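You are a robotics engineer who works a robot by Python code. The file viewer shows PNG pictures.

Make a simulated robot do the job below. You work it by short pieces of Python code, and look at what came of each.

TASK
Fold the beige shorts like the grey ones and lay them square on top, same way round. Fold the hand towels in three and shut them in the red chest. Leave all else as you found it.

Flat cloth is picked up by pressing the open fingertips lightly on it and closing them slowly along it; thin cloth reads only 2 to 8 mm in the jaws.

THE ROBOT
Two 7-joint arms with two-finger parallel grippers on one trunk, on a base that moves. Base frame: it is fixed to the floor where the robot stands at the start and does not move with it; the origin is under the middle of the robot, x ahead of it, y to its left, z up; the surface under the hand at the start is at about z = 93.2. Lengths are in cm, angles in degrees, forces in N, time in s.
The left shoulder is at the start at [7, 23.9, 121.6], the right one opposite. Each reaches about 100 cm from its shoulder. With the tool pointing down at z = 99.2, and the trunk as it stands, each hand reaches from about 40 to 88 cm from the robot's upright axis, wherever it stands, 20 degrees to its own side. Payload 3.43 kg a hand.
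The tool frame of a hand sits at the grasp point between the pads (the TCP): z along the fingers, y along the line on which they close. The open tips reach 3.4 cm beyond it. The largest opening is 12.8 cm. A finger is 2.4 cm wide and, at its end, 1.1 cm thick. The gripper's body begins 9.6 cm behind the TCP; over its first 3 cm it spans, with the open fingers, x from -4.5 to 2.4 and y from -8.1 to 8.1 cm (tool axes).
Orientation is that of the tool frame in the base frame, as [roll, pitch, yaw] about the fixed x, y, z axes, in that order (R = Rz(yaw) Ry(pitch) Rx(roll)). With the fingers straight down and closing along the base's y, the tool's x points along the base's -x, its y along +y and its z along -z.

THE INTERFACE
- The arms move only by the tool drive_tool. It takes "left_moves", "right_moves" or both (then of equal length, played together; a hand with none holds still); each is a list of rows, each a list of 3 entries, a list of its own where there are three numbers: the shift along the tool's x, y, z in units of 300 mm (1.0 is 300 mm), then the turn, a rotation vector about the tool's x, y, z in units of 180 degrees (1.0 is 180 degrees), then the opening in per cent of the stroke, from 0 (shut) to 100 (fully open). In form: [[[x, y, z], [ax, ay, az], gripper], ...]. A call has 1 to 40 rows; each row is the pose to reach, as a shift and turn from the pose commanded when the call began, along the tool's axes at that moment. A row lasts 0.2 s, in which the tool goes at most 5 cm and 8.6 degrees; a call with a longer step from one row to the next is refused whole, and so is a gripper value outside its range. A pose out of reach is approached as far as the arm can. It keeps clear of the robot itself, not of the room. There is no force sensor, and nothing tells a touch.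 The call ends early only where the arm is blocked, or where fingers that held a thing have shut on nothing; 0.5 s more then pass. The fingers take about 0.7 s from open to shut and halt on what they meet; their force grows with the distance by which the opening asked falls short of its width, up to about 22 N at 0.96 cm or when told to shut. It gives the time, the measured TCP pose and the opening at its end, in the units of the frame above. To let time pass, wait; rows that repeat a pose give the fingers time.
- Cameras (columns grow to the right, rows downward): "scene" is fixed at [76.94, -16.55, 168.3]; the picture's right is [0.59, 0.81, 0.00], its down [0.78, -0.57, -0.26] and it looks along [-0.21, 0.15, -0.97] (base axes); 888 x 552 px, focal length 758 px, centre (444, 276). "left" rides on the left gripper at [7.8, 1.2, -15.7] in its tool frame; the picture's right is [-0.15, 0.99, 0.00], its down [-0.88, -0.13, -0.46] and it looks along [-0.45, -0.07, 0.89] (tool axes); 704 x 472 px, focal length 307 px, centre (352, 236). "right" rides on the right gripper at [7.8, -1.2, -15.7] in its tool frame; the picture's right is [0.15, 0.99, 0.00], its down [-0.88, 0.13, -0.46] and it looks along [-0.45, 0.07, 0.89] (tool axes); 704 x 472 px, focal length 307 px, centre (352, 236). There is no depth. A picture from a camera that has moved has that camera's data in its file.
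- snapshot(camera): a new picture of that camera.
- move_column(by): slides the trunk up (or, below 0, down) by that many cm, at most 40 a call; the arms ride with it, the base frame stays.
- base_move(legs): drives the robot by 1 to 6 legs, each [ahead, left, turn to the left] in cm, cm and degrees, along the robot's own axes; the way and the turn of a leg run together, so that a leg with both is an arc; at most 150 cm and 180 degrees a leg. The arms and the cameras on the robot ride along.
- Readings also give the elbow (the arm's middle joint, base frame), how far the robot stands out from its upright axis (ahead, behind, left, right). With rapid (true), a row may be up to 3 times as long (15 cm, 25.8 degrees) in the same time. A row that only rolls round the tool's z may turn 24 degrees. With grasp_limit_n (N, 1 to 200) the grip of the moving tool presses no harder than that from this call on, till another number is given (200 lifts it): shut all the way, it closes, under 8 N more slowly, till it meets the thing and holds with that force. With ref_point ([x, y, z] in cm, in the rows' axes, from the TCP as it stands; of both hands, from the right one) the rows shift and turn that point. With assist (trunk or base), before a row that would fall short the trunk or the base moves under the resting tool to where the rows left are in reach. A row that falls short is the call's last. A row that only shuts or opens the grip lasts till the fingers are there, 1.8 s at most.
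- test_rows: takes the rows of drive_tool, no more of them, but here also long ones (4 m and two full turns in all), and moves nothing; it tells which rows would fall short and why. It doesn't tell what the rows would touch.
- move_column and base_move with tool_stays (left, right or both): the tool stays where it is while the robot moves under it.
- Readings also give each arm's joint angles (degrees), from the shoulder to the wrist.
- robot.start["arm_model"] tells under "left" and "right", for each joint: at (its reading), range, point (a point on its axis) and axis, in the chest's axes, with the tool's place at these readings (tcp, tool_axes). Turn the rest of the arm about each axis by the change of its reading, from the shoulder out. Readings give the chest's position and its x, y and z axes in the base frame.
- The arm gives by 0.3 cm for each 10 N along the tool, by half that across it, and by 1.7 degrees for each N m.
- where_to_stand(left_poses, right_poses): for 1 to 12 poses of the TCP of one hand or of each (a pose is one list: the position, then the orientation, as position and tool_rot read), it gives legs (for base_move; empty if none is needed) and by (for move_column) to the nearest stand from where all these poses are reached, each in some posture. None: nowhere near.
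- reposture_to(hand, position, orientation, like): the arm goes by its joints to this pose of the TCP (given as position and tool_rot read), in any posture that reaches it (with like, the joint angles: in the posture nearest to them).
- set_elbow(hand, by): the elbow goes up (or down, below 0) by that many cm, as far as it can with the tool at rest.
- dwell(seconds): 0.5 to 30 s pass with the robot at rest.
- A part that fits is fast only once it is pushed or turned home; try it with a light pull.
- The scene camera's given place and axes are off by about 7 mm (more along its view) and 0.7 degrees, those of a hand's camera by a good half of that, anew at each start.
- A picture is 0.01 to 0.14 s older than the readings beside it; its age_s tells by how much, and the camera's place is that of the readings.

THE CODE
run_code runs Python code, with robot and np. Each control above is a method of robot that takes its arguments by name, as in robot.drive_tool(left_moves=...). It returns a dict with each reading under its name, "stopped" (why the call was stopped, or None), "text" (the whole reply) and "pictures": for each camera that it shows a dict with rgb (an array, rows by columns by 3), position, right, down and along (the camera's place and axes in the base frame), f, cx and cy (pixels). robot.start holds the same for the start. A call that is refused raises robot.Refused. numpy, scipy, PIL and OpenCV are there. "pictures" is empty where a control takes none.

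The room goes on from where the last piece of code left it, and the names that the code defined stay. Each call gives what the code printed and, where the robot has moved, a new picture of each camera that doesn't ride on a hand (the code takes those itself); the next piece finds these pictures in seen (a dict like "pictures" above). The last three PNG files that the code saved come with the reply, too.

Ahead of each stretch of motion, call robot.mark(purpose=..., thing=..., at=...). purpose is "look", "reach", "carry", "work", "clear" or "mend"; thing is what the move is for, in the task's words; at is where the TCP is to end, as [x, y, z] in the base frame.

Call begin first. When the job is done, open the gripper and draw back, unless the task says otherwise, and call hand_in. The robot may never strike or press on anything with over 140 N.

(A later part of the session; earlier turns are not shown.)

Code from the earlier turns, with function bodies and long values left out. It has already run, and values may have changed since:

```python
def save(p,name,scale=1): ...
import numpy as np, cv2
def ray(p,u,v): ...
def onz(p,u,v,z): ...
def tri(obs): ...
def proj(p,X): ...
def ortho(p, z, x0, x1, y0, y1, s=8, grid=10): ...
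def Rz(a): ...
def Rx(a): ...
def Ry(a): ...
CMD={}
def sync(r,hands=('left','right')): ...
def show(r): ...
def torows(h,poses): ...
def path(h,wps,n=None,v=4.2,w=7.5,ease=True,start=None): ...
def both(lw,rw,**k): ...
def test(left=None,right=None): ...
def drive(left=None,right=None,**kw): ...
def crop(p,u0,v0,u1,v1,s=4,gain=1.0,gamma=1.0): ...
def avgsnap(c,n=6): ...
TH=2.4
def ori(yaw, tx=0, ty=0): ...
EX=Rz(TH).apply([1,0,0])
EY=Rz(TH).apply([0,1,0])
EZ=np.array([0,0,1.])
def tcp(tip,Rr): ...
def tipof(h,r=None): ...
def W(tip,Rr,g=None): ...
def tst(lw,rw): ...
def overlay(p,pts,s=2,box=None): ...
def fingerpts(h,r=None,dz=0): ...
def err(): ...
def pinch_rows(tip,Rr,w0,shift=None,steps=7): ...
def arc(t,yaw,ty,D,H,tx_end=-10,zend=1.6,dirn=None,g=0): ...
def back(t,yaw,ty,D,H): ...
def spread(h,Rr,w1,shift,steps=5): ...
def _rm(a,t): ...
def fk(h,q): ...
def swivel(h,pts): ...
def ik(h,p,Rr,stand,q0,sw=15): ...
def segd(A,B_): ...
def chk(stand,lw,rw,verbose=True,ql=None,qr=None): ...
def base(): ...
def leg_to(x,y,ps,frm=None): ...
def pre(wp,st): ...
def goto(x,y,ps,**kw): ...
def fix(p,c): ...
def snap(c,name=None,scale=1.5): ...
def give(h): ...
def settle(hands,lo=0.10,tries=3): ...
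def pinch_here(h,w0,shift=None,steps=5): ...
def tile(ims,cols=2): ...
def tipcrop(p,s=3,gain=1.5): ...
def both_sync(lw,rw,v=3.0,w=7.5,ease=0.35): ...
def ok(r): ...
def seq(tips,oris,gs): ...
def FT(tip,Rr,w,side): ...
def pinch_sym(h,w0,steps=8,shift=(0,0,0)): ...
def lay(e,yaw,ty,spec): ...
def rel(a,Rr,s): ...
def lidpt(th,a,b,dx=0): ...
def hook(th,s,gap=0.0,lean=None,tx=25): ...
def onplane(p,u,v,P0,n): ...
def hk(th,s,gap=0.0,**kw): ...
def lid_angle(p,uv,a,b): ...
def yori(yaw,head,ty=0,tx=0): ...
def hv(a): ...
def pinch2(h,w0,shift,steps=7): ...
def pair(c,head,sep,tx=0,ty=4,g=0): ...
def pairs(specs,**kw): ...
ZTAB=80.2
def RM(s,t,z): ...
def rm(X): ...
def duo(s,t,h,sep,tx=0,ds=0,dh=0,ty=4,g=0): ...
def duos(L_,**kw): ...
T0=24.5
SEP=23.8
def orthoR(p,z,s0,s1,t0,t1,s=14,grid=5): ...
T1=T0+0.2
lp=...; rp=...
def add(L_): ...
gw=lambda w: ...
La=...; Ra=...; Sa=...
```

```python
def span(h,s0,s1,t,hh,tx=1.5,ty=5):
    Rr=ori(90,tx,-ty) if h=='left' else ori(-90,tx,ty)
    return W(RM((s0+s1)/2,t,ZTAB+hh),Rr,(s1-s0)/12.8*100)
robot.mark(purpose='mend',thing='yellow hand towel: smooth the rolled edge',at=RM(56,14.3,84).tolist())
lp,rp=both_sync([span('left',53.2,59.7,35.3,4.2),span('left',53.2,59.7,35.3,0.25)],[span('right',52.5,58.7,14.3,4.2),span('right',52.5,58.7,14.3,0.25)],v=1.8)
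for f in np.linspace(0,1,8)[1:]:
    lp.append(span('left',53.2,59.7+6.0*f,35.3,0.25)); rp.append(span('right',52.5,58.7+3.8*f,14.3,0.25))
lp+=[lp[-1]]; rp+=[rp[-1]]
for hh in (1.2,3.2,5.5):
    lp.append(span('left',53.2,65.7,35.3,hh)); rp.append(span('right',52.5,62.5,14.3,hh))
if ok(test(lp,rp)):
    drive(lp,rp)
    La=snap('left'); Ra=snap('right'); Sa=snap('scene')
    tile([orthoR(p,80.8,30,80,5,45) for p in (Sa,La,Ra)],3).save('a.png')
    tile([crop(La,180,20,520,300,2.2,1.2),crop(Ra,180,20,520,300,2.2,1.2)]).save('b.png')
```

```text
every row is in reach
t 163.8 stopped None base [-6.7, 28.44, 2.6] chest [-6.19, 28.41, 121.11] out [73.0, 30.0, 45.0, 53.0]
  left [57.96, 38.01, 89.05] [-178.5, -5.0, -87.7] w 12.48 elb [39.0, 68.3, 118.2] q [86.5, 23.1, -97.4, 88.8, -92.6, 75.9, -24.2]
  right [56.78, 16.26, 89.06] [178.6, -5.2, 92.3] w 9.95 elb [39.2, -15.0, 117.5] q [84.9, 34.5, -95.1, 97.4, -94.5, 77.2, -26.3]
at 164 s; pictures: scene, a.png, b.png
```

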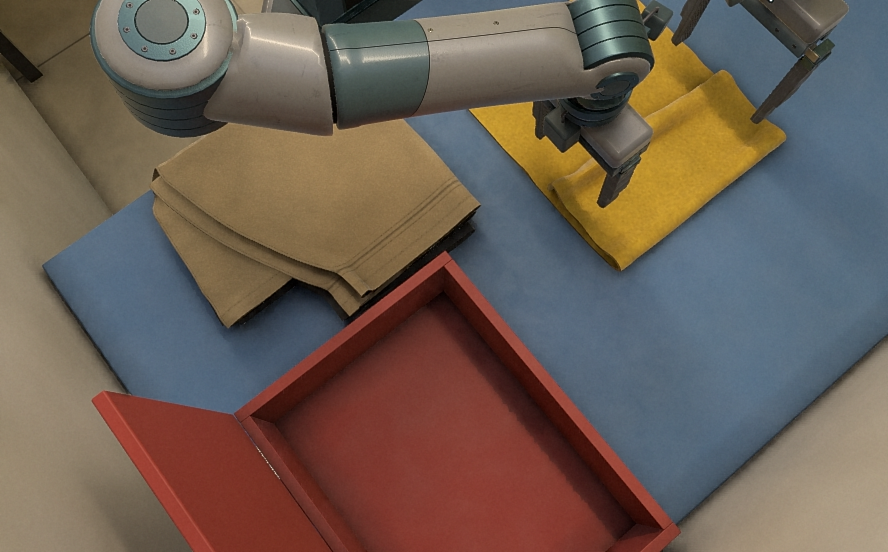

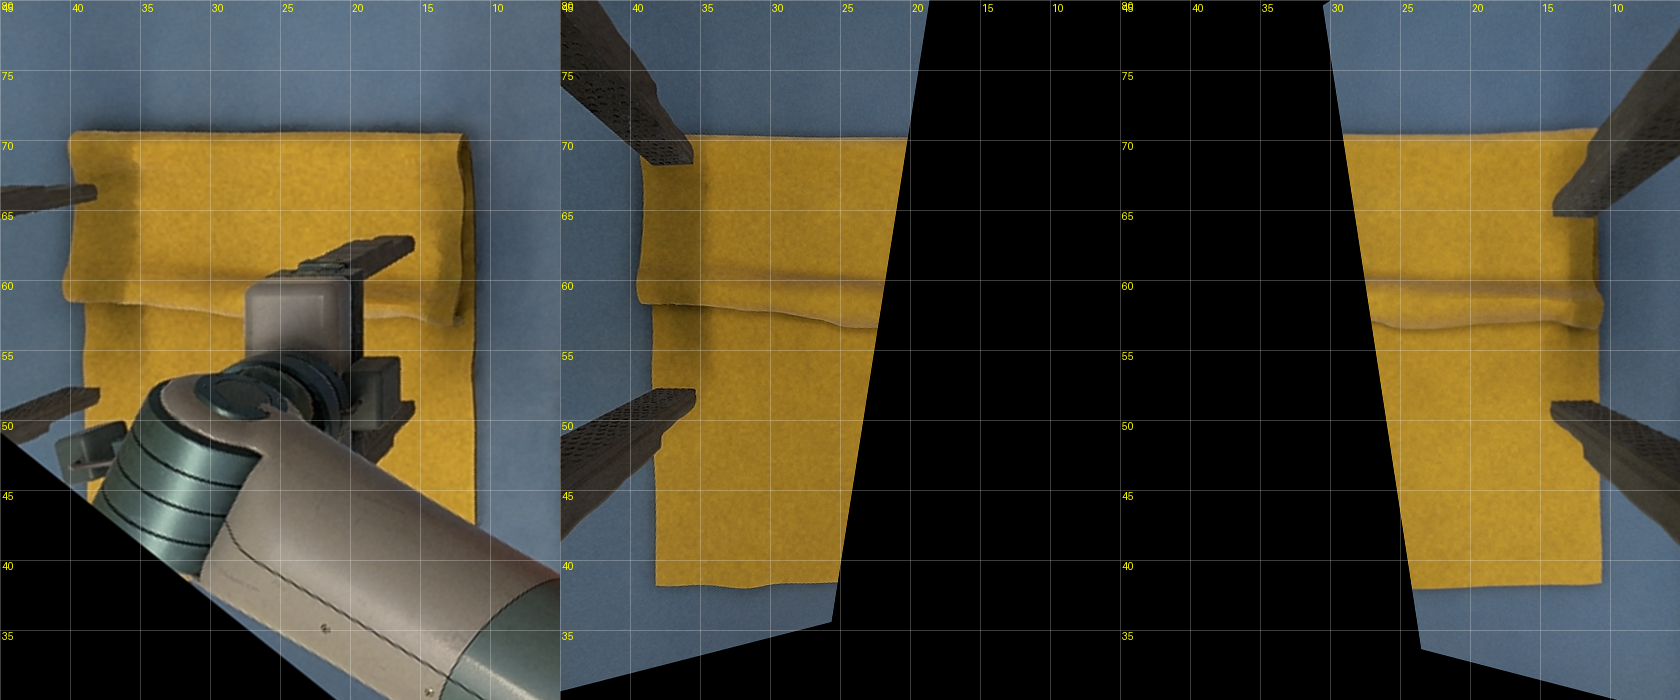

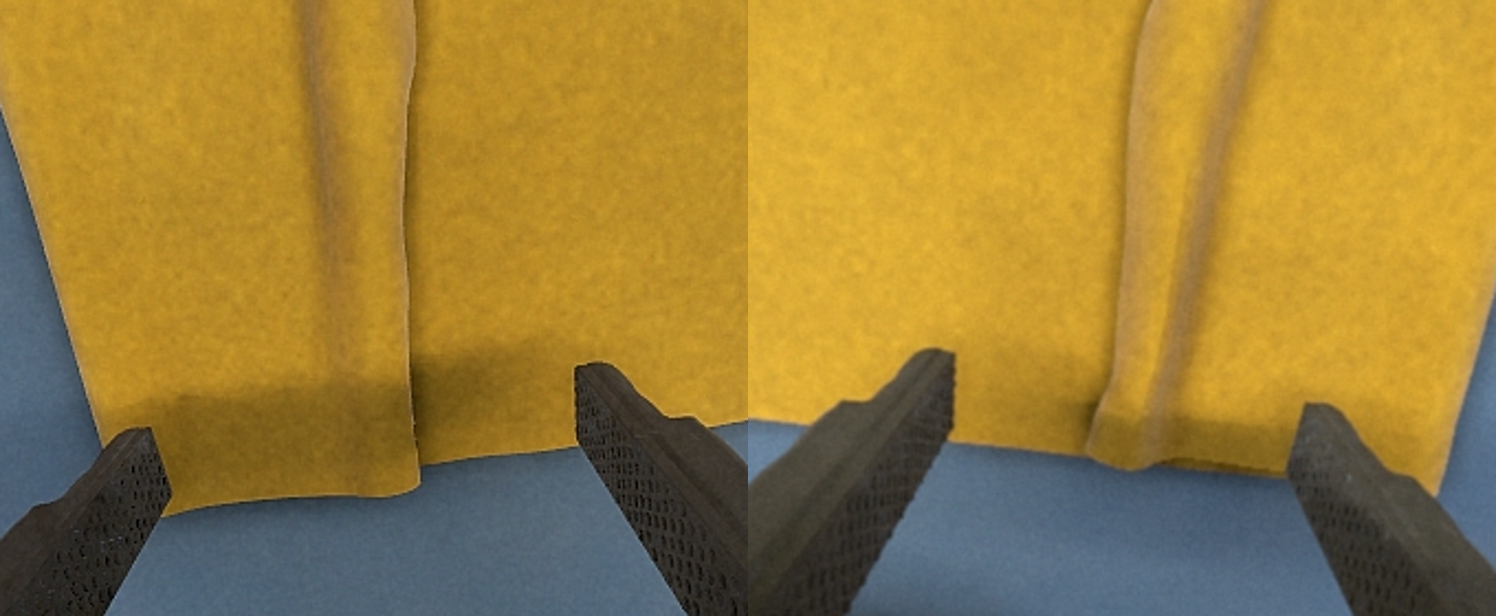

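```python
SE=38.25
robot.mark(purpose='reach',thing='yellow hand towel, near corners',at=RM(SE+1.5,13,83.6).tolist())
def edge(h,s0,s1,t,hh,tx=2.5): return span(h,s0,s1,t,hh,tx=tx,ty=4)
tl,tr=36.0,12.9
lp,rp=both_sync([span('left',44,52,35.8,6),edge('left',SE-0.4,SE+3.3,tl,2.5),edge('left',SE-0.4,SE+3.3,tl,-0.05)],
                [span('right',44,51,13.4,6),edge('right',SE-0.4,SE+3.3,tr,2.5),edge('right',SE-0.4,SE+3.3,tr,-0.05)],v=2.8)
if ok(test(lp,rp)):
    drive(lp,rp); err()
    La=snap('left'); Ra=snap('right')
    robot.mark(purpose='work',thing='yellow hand towel: fold the near third over',at=RM(66.5,13,85.5).tolist())
    drive(pinch2('left',3.7,EX*1.3,steps=6),pinch2('right',3.7,EX*1.3,steps=6)); err()
    Lb=snap('left'); Rb=snap('right')
    tile([tipcrop(p,gain=1.2) for p in (La,Ra,Lb,Rb)]).save('a.png')
```

```text
every row is in reach
t 166.7 stopped None base [-6.7, 28.44, 2.6] chest [-6.42, 28.39, 121.15] out [53.0, 30.0, 49.0, 58.0]
  left [38.07, 37.81, 83.69] [-177.1, -3.9, -87.6] w 3.67 elb [36.7, 72.4, 114.9] q [82.0, 28.9, -105.1, 124.9, -110.6, 75.3, 9.2]
  right [38.96, 14.18, 83.68] [177.3, -4.2, 92.4] w 3.71 elb [35.2, -20.6, 114.1] q [79.0, 43.1, -102.1, 129.3, -111.8, 76.0, -0.4]
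left meas-cmd [ 0.07 -0.05  0.15] tip [38.25 37.59 80.3 ]
right meas-cmd [-0.03 -0.13  0.14] tip [39.11 14.44 80.29]
t 173.4 stopped None base [-6.71, 28.44, 2.6] chest [-6.45, 28.4, 121.14] out [54.0, 30.0, 49.0, 58.0]
  left [39.28, 37.86, 83.77] [-177.4, -3.8, -87.7] w 0.7 elb [36.8, 72.4, 115.1] q [82.2, 28.9, -104.7, 122.7, -109.2, 74.9, 6.8]
  right [40.17, 14.25, 83.74] [177.4, -4.0, 92.4] w 0.47 elb [35.4, -20.4, 114.3] q [79.3, 42.7, -101.7, 127.1, -110.5, 75.8, -2.4]
left meas-cmd [-0.02 -0.06  0.23] tip [39.44 37.64 80.38]
right meas-cmd [-0.12 -0.11  0.2 ] tip [40.31 14.49 80.35]
at 173 s; pictures: scene, a.png
```

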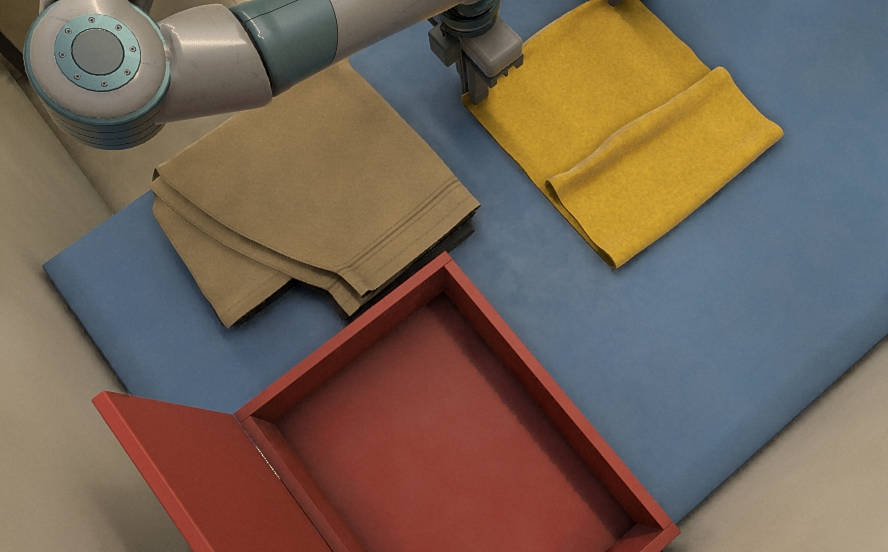

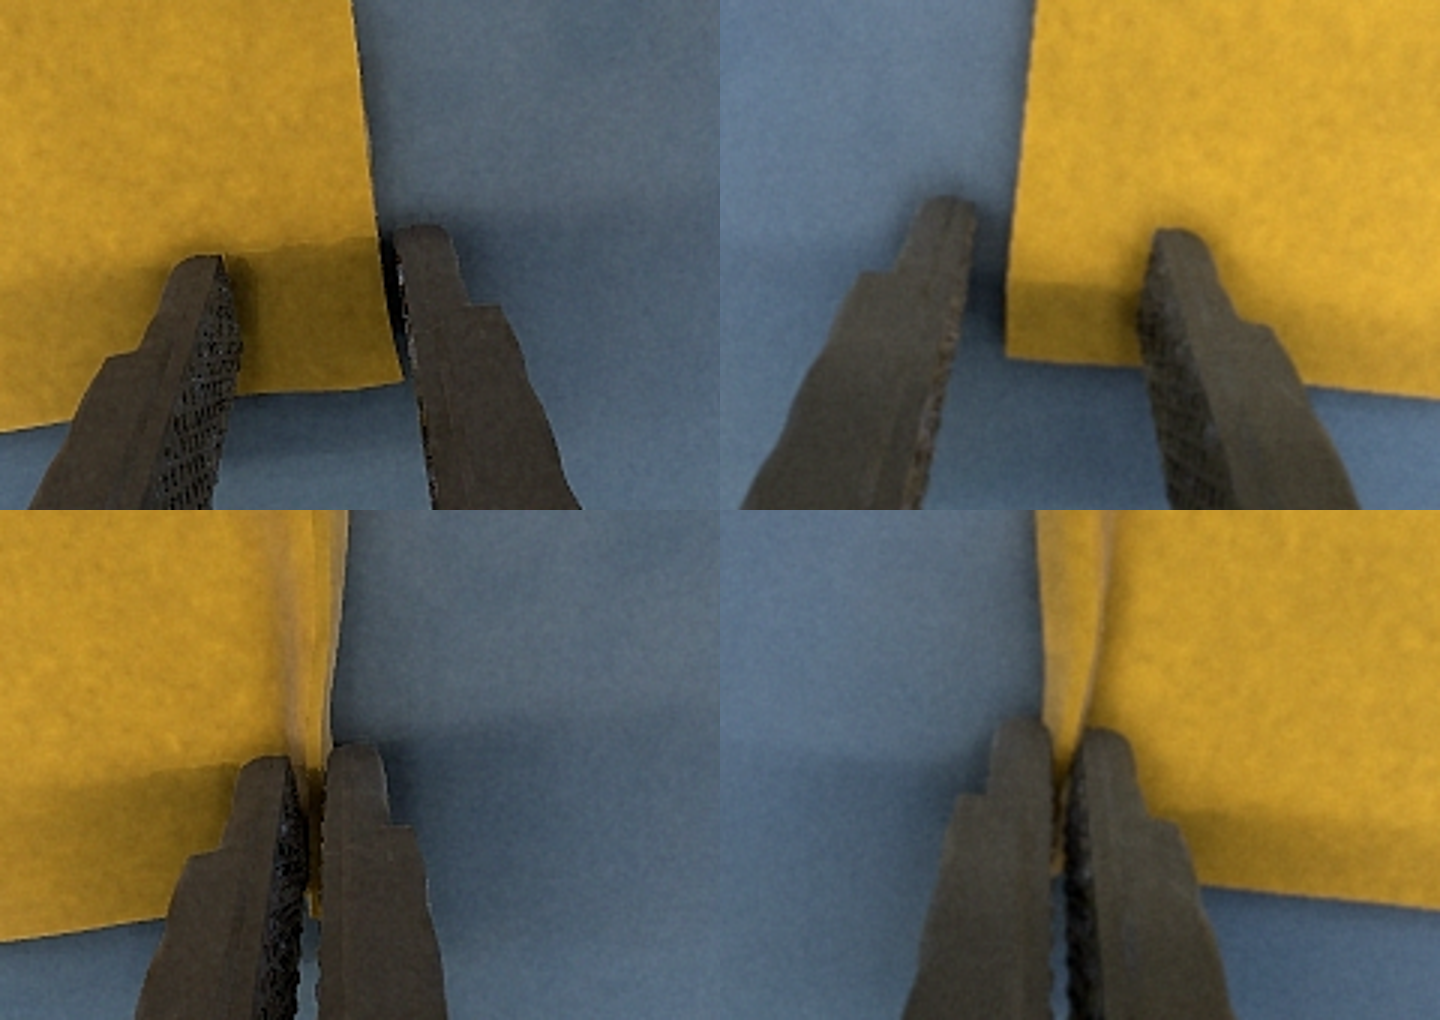

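```python
TC=(tl+tr)/2; SP=tl-tr
lp,rp=duos([duo(41.8,TC,2.4,SP,2),duo(45.8,TC,7.6,SP,-2),duo(53.8,TC+0.1,11.7,SP,-8),duo(61.8,TC+0.2,8.0,SP,-16),duo(66.3,TC+0.25,2.3,SP,-20)],v=2.6)
if ok(test(lp,rp)):
    drive(lp,rp)
    La=snap('left'); Ra=snap('right')
    lp,rp=[],[]
    add([duo(66.3+ds,TC+0.25,h,SP,tx,g=gw(w)) for ds,h,tx,w in ((0.1,2.4,-17,1.8),(0.3,2.5,-12,3.4),(0.5,2.5,-7,5.0),(0.6,2.5,-3,6.0))])
    drive(lp,rp)
    Lb=snap('left'); Rb=snap('right')
    tile([crop(p,180,40,560,300,2,1.2) for p in (La,Ra,Lb,Rb)]).save('a.png')
```

```text
every row is in reach
t 178.0 stopped None base [-6.71, 28.44, 2.6] chest [-6.14, 28.39, 121.1] out [88.0, 30.0, 30.0, 36.0]
  left [66.47, 39.08, 85.6] [160.1, -3.8, -87.6] w 0.47 elb [40.99, 46.5, 113.9] q [80.1, -6.4, -89.5, 11.3, -84.1, 98.3, -73.1]
  right [66.92, 15.64, 85.59] [-160.2, -3.9, 92.1] w 0.47 elb [43.6, 1.9, 114.6] q [81.6, 10.9, -95.6, 35.8, -77.3, 95.2, -65.5]
t 180.0 stopped None base [-6.71, 28.44, 2.6] chest [-6.16, 28.41, 121.06] out [80.0, 30.0, 39.0, 46.0]
  left [65.66, 39.22, 86.07] [177.2, -4.0, -87.6] w 6.01 elb [40.4, 62.4, 114.3] q [80.7, 14.8, -90.4, 62.3, -92.1, 82.2, -43.0]
  right [66.48, 15.55, 86.05] [-176.8, -4.2, 92.3] w 5.97 elb [42.1, -7.7, 116.3] q [83.8, 23.9, -96.7, 67.1, -86.6, 78.6, -47.2]
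at 180 s; pictures: scene, a.png
```

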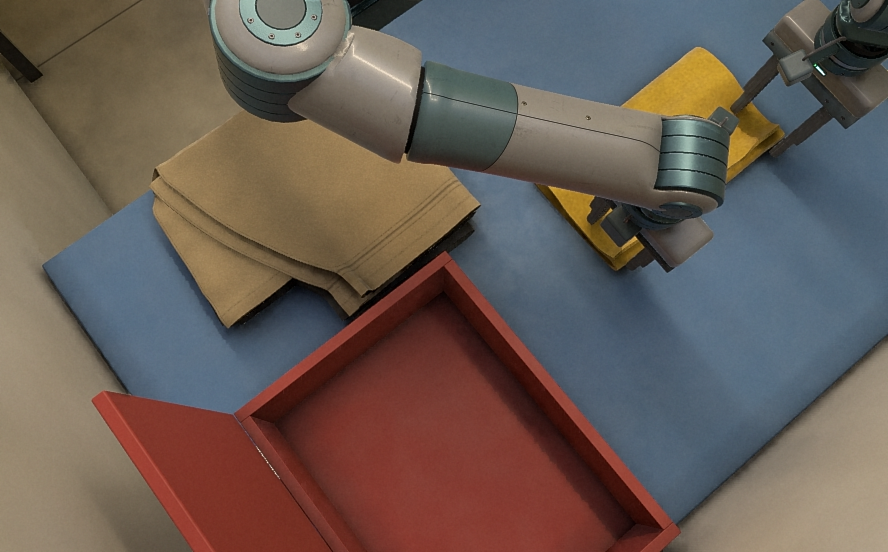

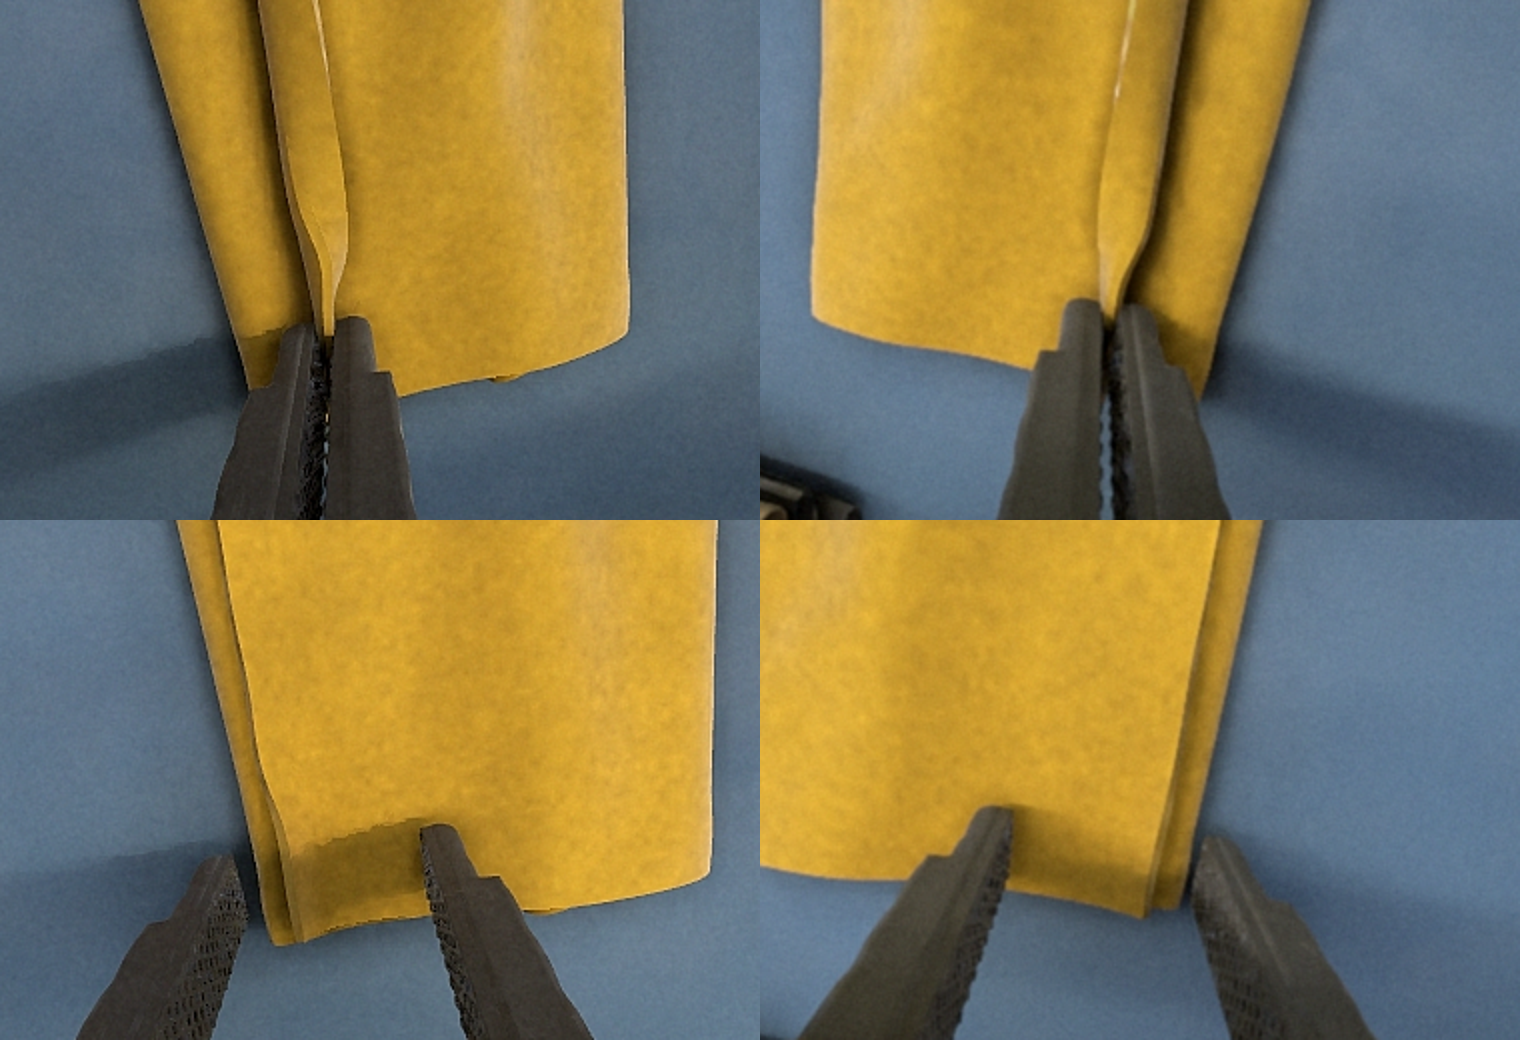

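```python
robot.mark(purpose='reach',thing='folded yellow hand towel, its end',at=RM(62,14.7,84.2).tolist())
lw=[W(RM(66,37,ZTAB+8),ori(90,0,-4),50),W(RM(52,47,ZTAB+22),ori(80,0,0),50)]
rw=[W(RM(66.3,13,ZTAB+7),ori(-75,0,3),gw(5.8)),W(RM(62,14.6,ZTAB+6),ori(0),gw(5.5))]
lp,rp=both_sync(lw,rw,v=4)
if ok(test(lp,rp)):
    drive(lp,rp)
    La=snap('left'); Ra=snap('right'); Sa=snap('scene')
    tile([orthoR(p,81.3,45,80,5,45) for p in (Sa,La,Ra)],3).save('a.png')
```

```text
every row is in reach
t 183.8 stopped None base [-6.7, 28.44, 2.6] chest [-6.23, 28.47, 121.35] out [73.0, 30.0, 55.0, 48.0]
  left [50.11, 49.12, 105.56] [-179.9, -0.2, -97.5] w 6.32 elb [33.2, 78.5, 125.0] q [95.3, 38.7, -84.7, 107.3, -83.6, 96.7, -30.9]
  right [61.35, 17.14, 89.54] [-179.9, -0.3, -177.9] w 5.66 elb [41.5, -10.0, 119.1] q [87.3, 27.1, -97.9, 84.2, -91.5, 80.8, -122.1]
at 184 s; pictures: scene, a.png
```

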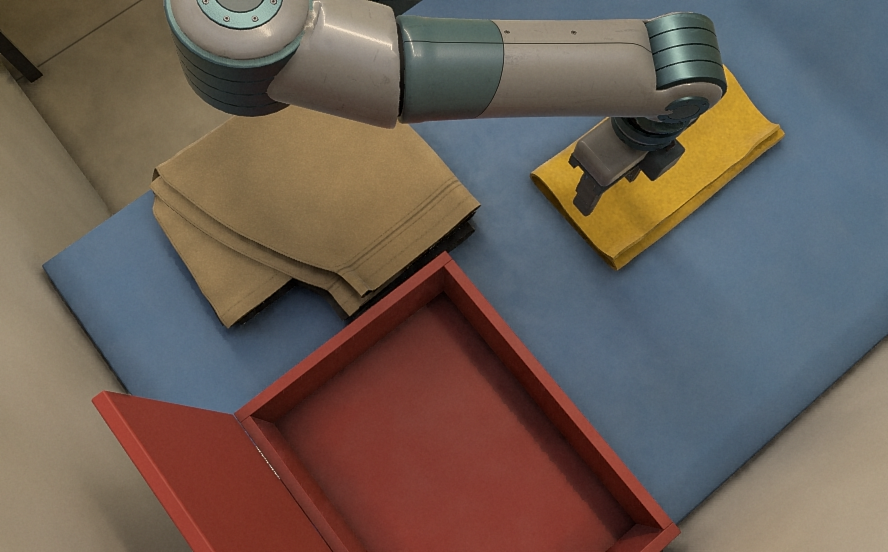

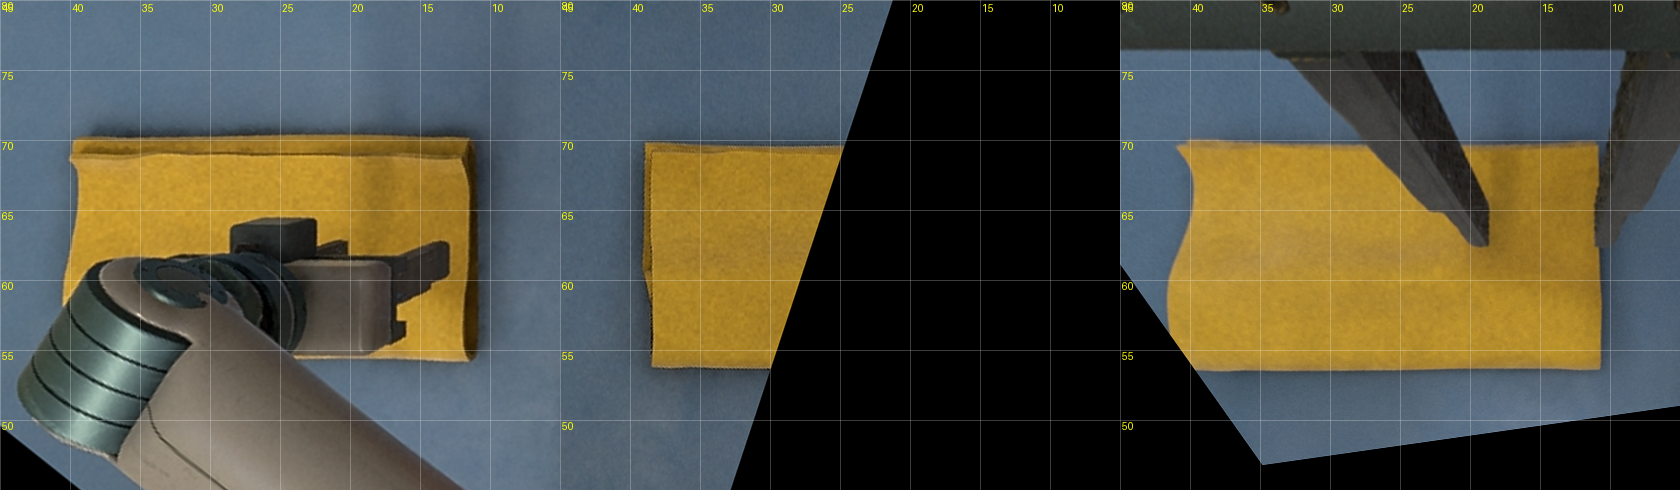

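```python
g=RM(62,14.65,80.6); o0=ori(0)
drive(right=path('right',[W(g+EZ*2,o0,gw(5.5)),W(g,o0,gw(5.5))],v=1.8)); settle(['right'],lo=0.17); err()
robot.mark(purpose='work',thing='folded yellow hand towel: pinch its end',at=CMD['right'][0].tolist())
drive(right=pinch2('right',5.5,EY*1.9,steps=7)); err()
Ra=snap('right','right.png')
```

```text
t 185.5 stopped None base [-6.71, 28.44, 2.6] chest [-6.35, 28.49, 121.36] out [73.0, 30.0, 55.0, 48.0]
  left [50.04, 49.16, 105.59] [-179.9, -0.2, -97.4] w 6.32 elb [33.2, 78.5, 125.0] q [95.3, 38.7, -84.7, 107.2, -83.6, 96.7, -31.0]
  right [61.33, 17.28, 84.34] [-180.0, 0.1, -177.8] w 5.54 elb [41.5, -9.4, 116.0] q [83.0, 26.2, -99.2, 82.1, -94.9, 76.8, -122.6]
give {'right': np.float64(0.34)}
left meas-cmd [ 0.05  0.02 -0.01] tip [ 50.04  49.15 102.19]
right meas-cmd [-0.    0.05  0.34] tip [61.34 17.28 80.94]
t 187.3 stopped None base [-6.7, 28.44, 2.6] chest [-6.34, 28.46, 121.35] out [73.0, 30.0, 55.0, 46.0]
  left [50.06, 49.12, 105.6] [-179.9, -0.2, -97.4] w 6.32 elb [33.2, 78.5, 125.0] q [95.3, 38.7, -84.7, 107.2, -83.6, 96.7, -31.0]
  right [61.37, 18.99, 84.39] [-180.0, 0.1, -177.8] w 1.36 elb [41.9, -8.0, 115.9] q [83.0, 24.2, -99.0, 81.1, -94.9, 77.1, -121.6]
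left meas-cmd [ 0.07 -0.02 -0.  ] tip [ 50.06  49.11 102.2 ]
right meas-cmd [ 0.12 -0.14  0.39] tip [61.38 18.99 80.99]
at 187 s; pictures: scene, right.png
```

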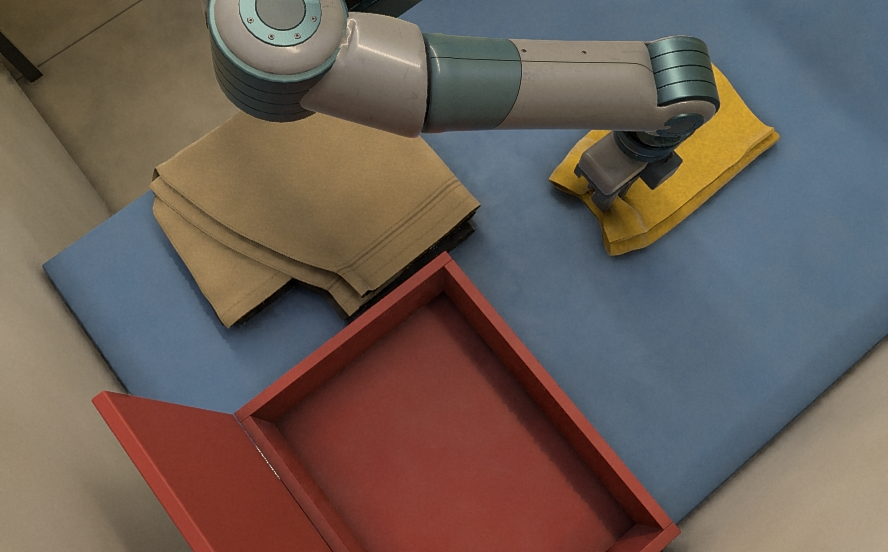

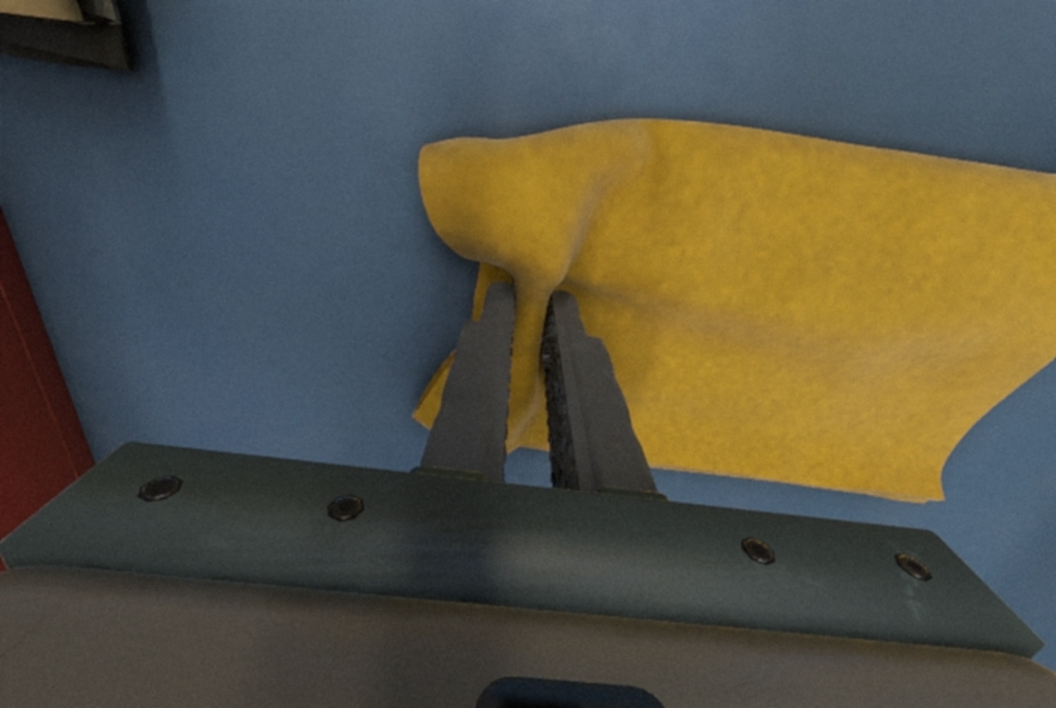

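```python
robot.mark(purpose='carry',thing='folded yellow hand towel into the red chest',at=[66,-15.5,86])
rp=path('right',[W(RM(62,17.5,85),ori(0),0),W(RM(62,21,94),ori(0),0),W(RM(63,21,105),ori(-20,4),0),W(RM(68,15,116),ori(-80,20),0)],v=3.2)
st=(-1,24,-8)
rw=[W((80,-8,116),ori(-90,30),0),W((84,-14.8,115.5),ori(-90,35),0),W((90,-14.6,104),ori(-90,35),0),W((80,-15,94),ori(-90,20),0),W((68.5,-15.4,82.5),ori(-90,0),0)]
chk((*st,121.3),None,rw,qr=[95,20,-100,60,-80,80,-60])
if ok(test(right=rp)):
    drive(right=rp)
    Ra=snap('right','right.png'); La=snap('left','left.png')
```

```text
R e0.0 q[ 113   28 -105   68  -84   67  -60] elb[ 36. -23. 136.] 
R e0.0 q[ 111   29 -108   59  -82   60  -70] elb[ 36. -24. 134.] 
R e0.0 q[  98   21 -106   41  -81   53  -79] elb[ 41. -19. 127.] 
R e0.0 q[  96   29 -108   58  -84   61  -70] elb[ 38. -24. 124.] 
R e0.0 q[  88   31 -107   62  -83   73  -69] elb[ 37. -25. 119.] 
every row is in reach
t 192.0 stopped None base [-6.7, 28.44, 2.6] chest [-6.25, 28.47, 121.14] out [76.0, 30.0, 55.0, 48.0]
  left [50.09, 49.15, 105.58] [-179.9, -0.2, -97.4] w 6.32 elb [33.2, 78.5, 125.1] q [95.9, 38.7, -85.1, 107.2, -83.2, 96.5, -31.0]
  right [66.15, 17.72, 119.21] [160.2, 3.6, 101.9] w 1.13 elb [38.9, -10.3, 135.3] q [111.1, 27.4, -92.0, 85.2, -89.3, 88.6, -42.1]
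at 193 s; pictures: scene, right.png, left.png
```

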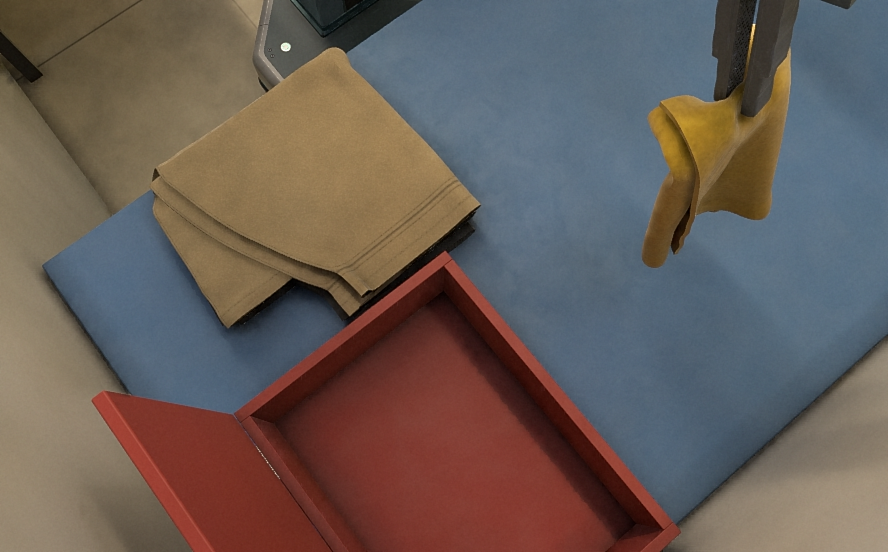

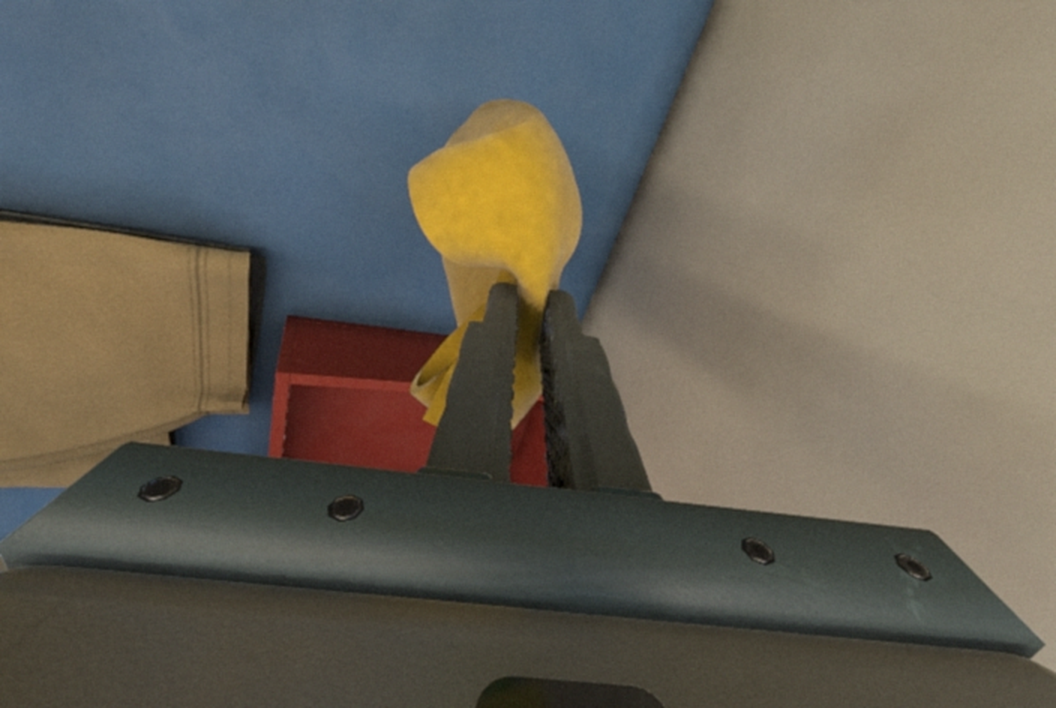

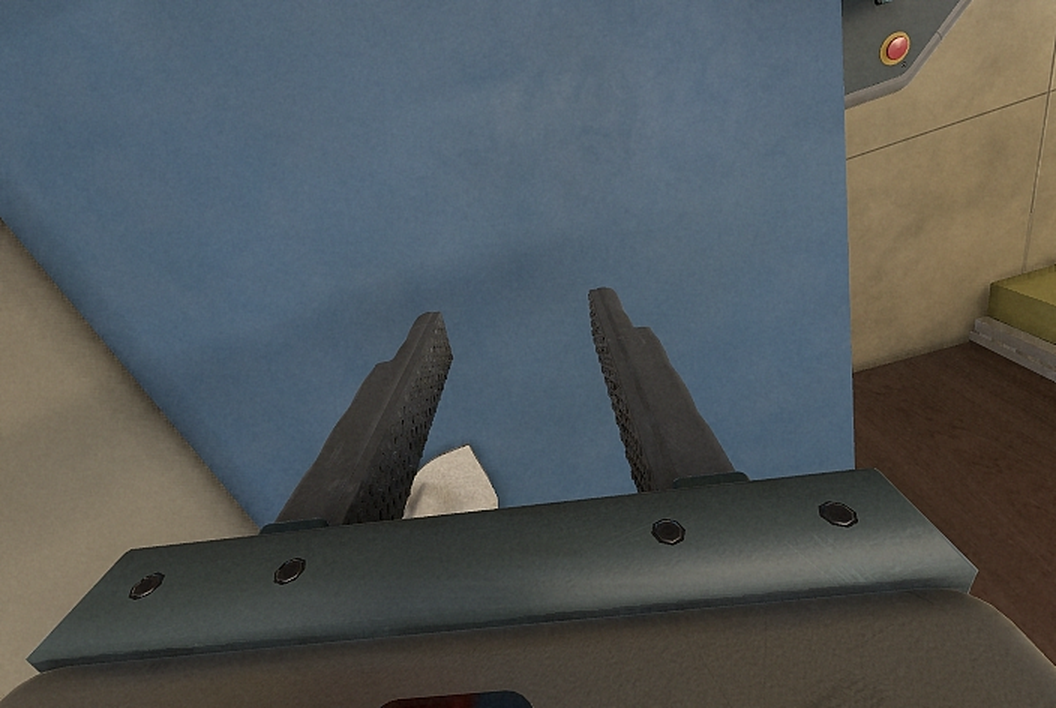

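```python
print(rm([59.6,-3.85,0]),rm([92.8,-2.1,0]),rm([93.9,-27.05,0]))
r=goto(*st)
TCH=-18.5
def CH(s,z,tx,g=0,t=None): return W(RM(s,TCH if t is None else t,z),ori(-90,tx),g)
rp=path('right',[W(RM(79,-14,116.5),ori(-90,30),0),CH(85,113.5,35),CH(88.8,106,35),CH(89,103.4,35)],v=2.6)
if not r['stopped'] and ok(test(right=rp)):
    drive(right=rp)
    Ra=snap('right','right.png')
```

```text
[59.39 -6.34  0.  ] [92.63 -5.98  0.  ] [ 92.68 -30.96   0.  ]
t 196.9 stopped None base [-1.14, 23.98, -7.8] chest [-0.56, 23.86, 121.14] out [76.0, 30.0, 55.0, 48.0]
  left [58.57, 34.26, 105.58] [179.9, 0.0, -107.6] w 6.32 elb [47.1, 66.0, 125.1] q [95.9, 38.5, -85.2, 107.0, -83.2, 96.7, -31.0]
  right [68.82, 0.51, 119.17] [160.3, 3.6, 91.7] w 1.13 elb [37.1, -22.2, 135.3] q [111.1, 27.3, -92.0, 85.2, -89.3, 88.6, -42.1]
every row is in reach
t 200.4 stopped None base [-1.13, 23.98, -7.8] chest [-0.52, 23.8, 121.14] out [97.0, 30.0, 55.0, 46.0]
  left [58.54, 34.21, 105.6] [179.9, 0.1, -107.6] w 6.32 elb [47.1, 66.0, 125.2] q [96.0, 38.5, -85.1, 107.2, -83.2, 96.7, -30.9]
  right [87.77, -14.91, 106.22] [144.9, -0.2, 92.5] w 1.05 elb [40.3, -21.3, 123.7] q [93.4, 25.3, -89.0, 48.2, -97.8, 59.5, -75.0]
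at 200 s; pictures: scene, right.png
```

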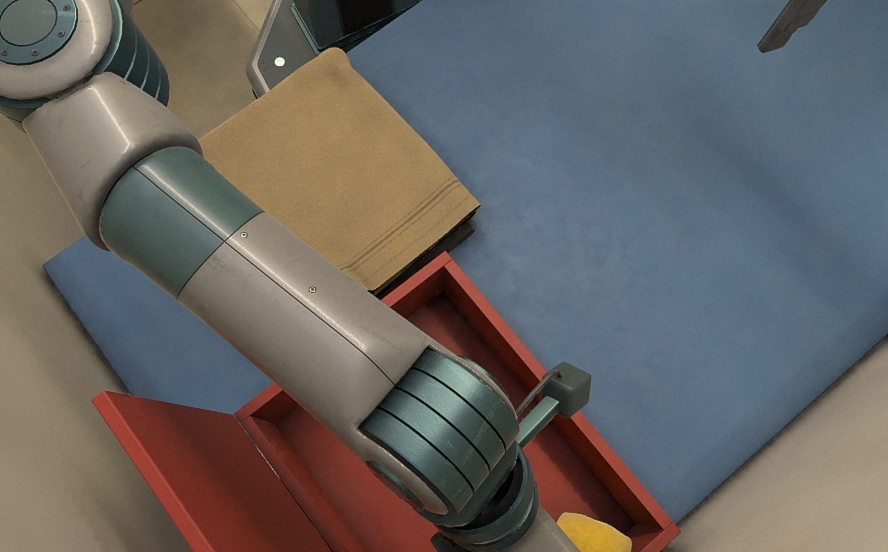

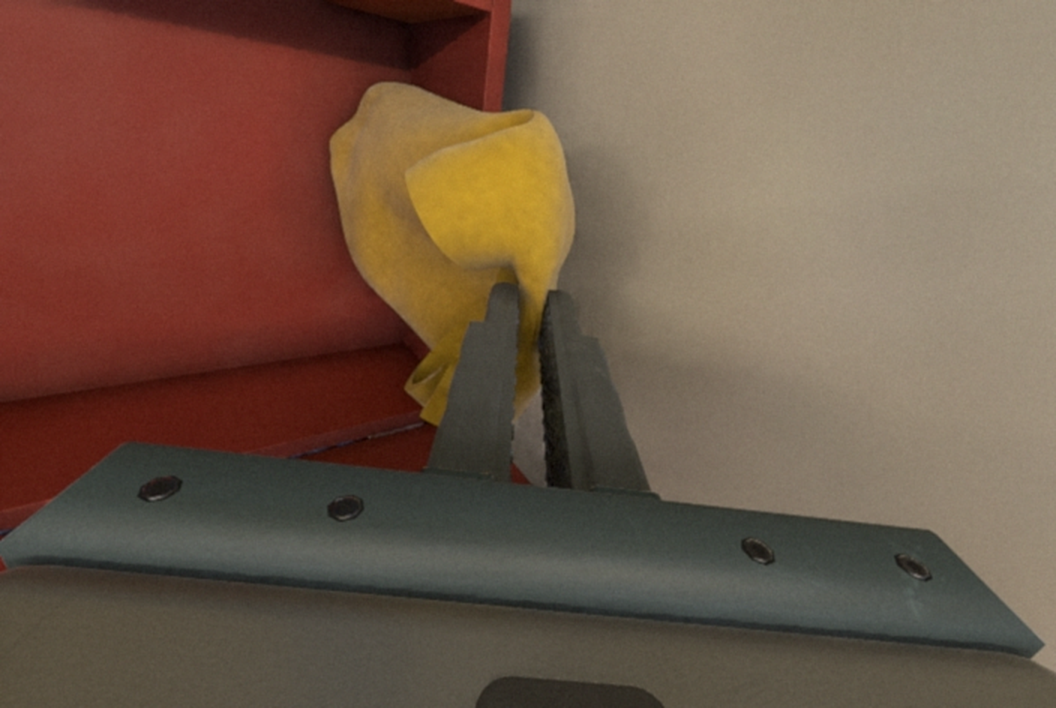

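```python
rp=path('right',[CH(86.5,101,32),CH(78,92.8,18),CH(70.5,85.3,3),CH(68.2,82.9,-2)],v=2.2)
if ok(test(right=rp)):
    drive(right=rp); err()
    Ra=snap('right','right.png')
    orthoR(Ra,82,55,97,-34,-2,s=20).save('a.png')
```

```text
every row is in reach
t 204.0 stopped None base [-1.13, 23.98, -7.8] chest [-0.6, 23.83, 121.28] out [82.0, 30.0, 55.0, 51.0]
  left [58.51, 34.23, 105.61] [-180.0, 0.0, -107.6] w 6.32 elb [47.1, 66.0, 125.2] q [95.9, 38.5, -85.2, 107.1, -83.3, 96.6, -30.9]
  right [69.16, -15.64, 86.48] [-178.1, -0.1, 92.3] w 0.97 elb [37.7, -25.3, 117.0] q [84.2, 31.6, -97.2, 61.4, -88.8, 80.1, -69.9]
left meas-cmd [-0.06 -0.03  0.03] tip [ 58.51  34.23 102.21]
right meas-cmd [ 0.13 -0.02  0.18] tip [ 69.05 -15.64  83.08]
at 204 s; pictures: scene, right.png, a.png
```

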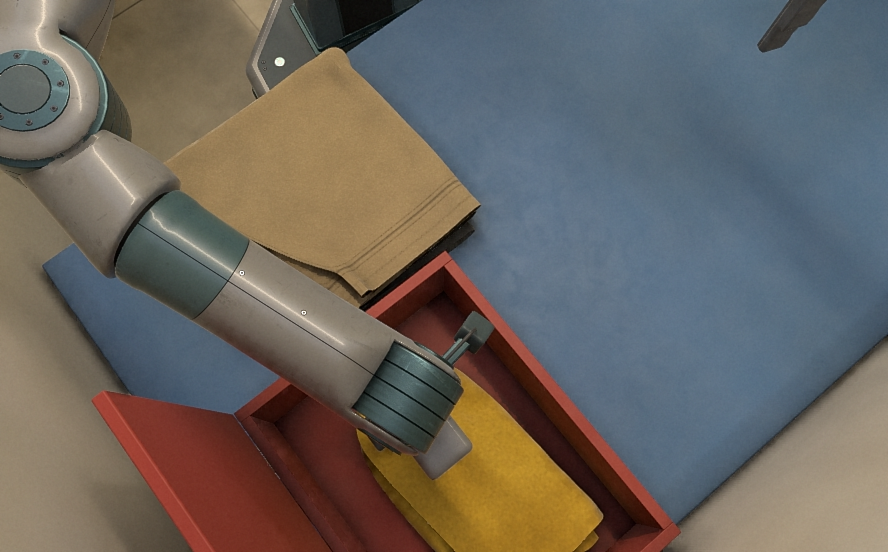

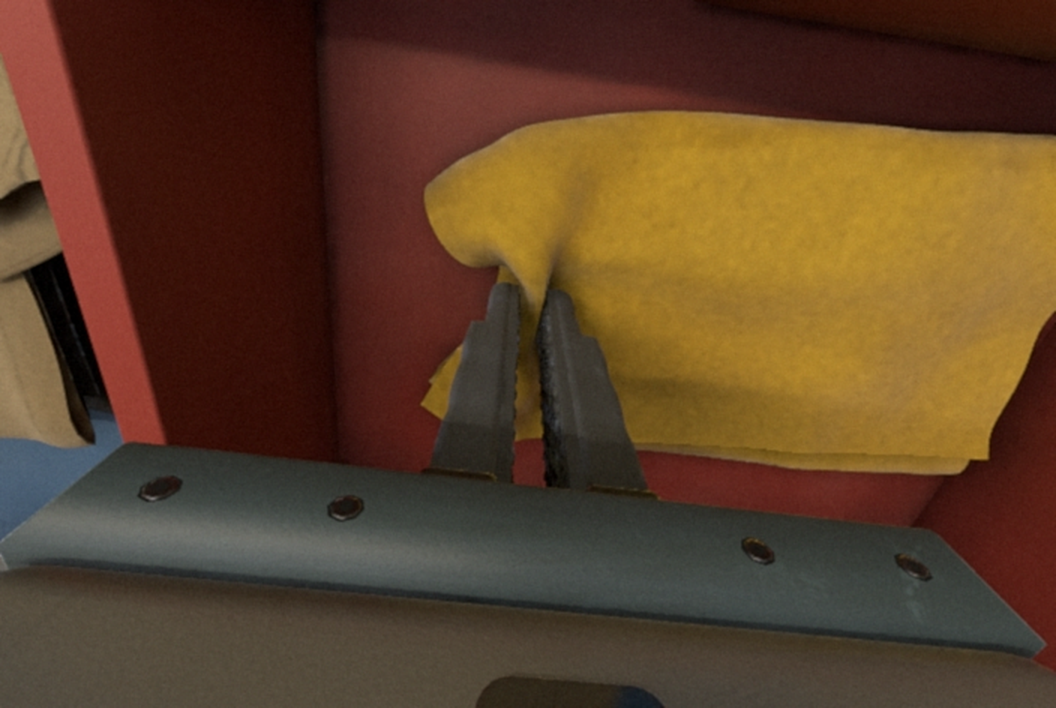

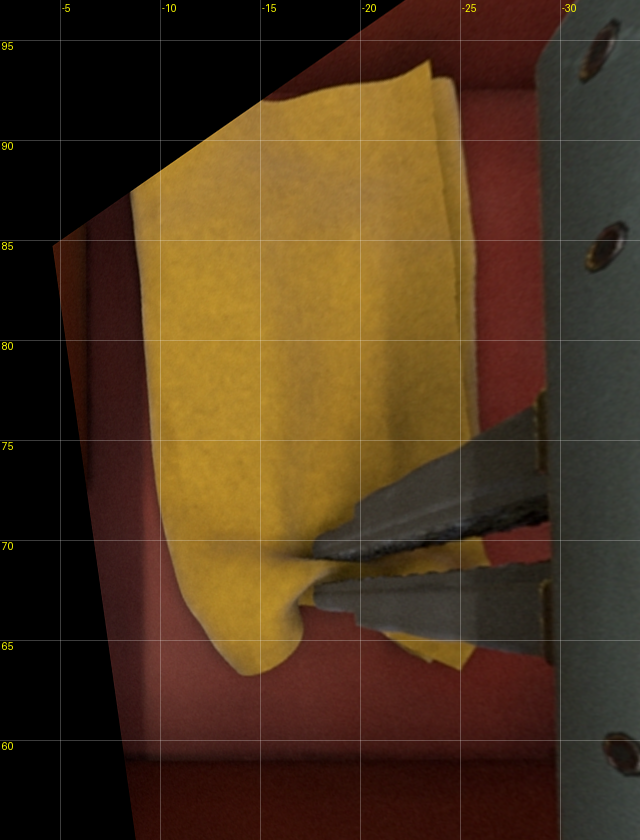

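```python
robot.mark(purpose='clear',thing='yellow hand towel in the chest',at=[66,-15,106])
def release_in_chest(sf,z,w1=6.3,t=None):
    rp=[CH(sf-0.5,z+0.5,-2,0,t),CH(sf-0.5,z,-1,0,t)]
    for w in np.linspace(2.0,w1,6): rp.append(CH(sf-w/2,z,0,gw(w),t))
    rp.append(rp[-1])
    for dz in (1.0,3.5,7,11,14.5): rp.append(CH(sf-w1/2+dz*0.15,z+dz,dz*0.3,gw(w1),t))
    return rp
rp=release_in_chest(68.4,81.8)
if ok(test(right=rp)):
    drive(right=rp)
    Ra=snap('right','right.png')
    orthoR(Ra,82.3,55,97,-34,-2,s=20).save('a.png')
```

```text
every row is in reach
t 207.4 stopped None base [-1.13, 23.98, -7.8] chest [-0.58, 23.77, 121.24] out [80.0, 30.0, 55.0, 56.0]
  left [58.53, 34.17, 105.62] [179.9, 0.1, -107.6] w 6.32 elb [47.1, 66.0, 125.1] q [95.8, 38.5, -85.0, 107.1, -83.3, 96.8, -31.0]
  right [67.82, -15.79, 99.69] [175.4, -0.1, 92.5] w 6.28 elb [34.5, -29.5, 124.0] q [94.8, 38.8, -95.0, 76.1, -88.1, 84.7, -62.8]
at 207 s; pictures: scene, right.png, a.png
```

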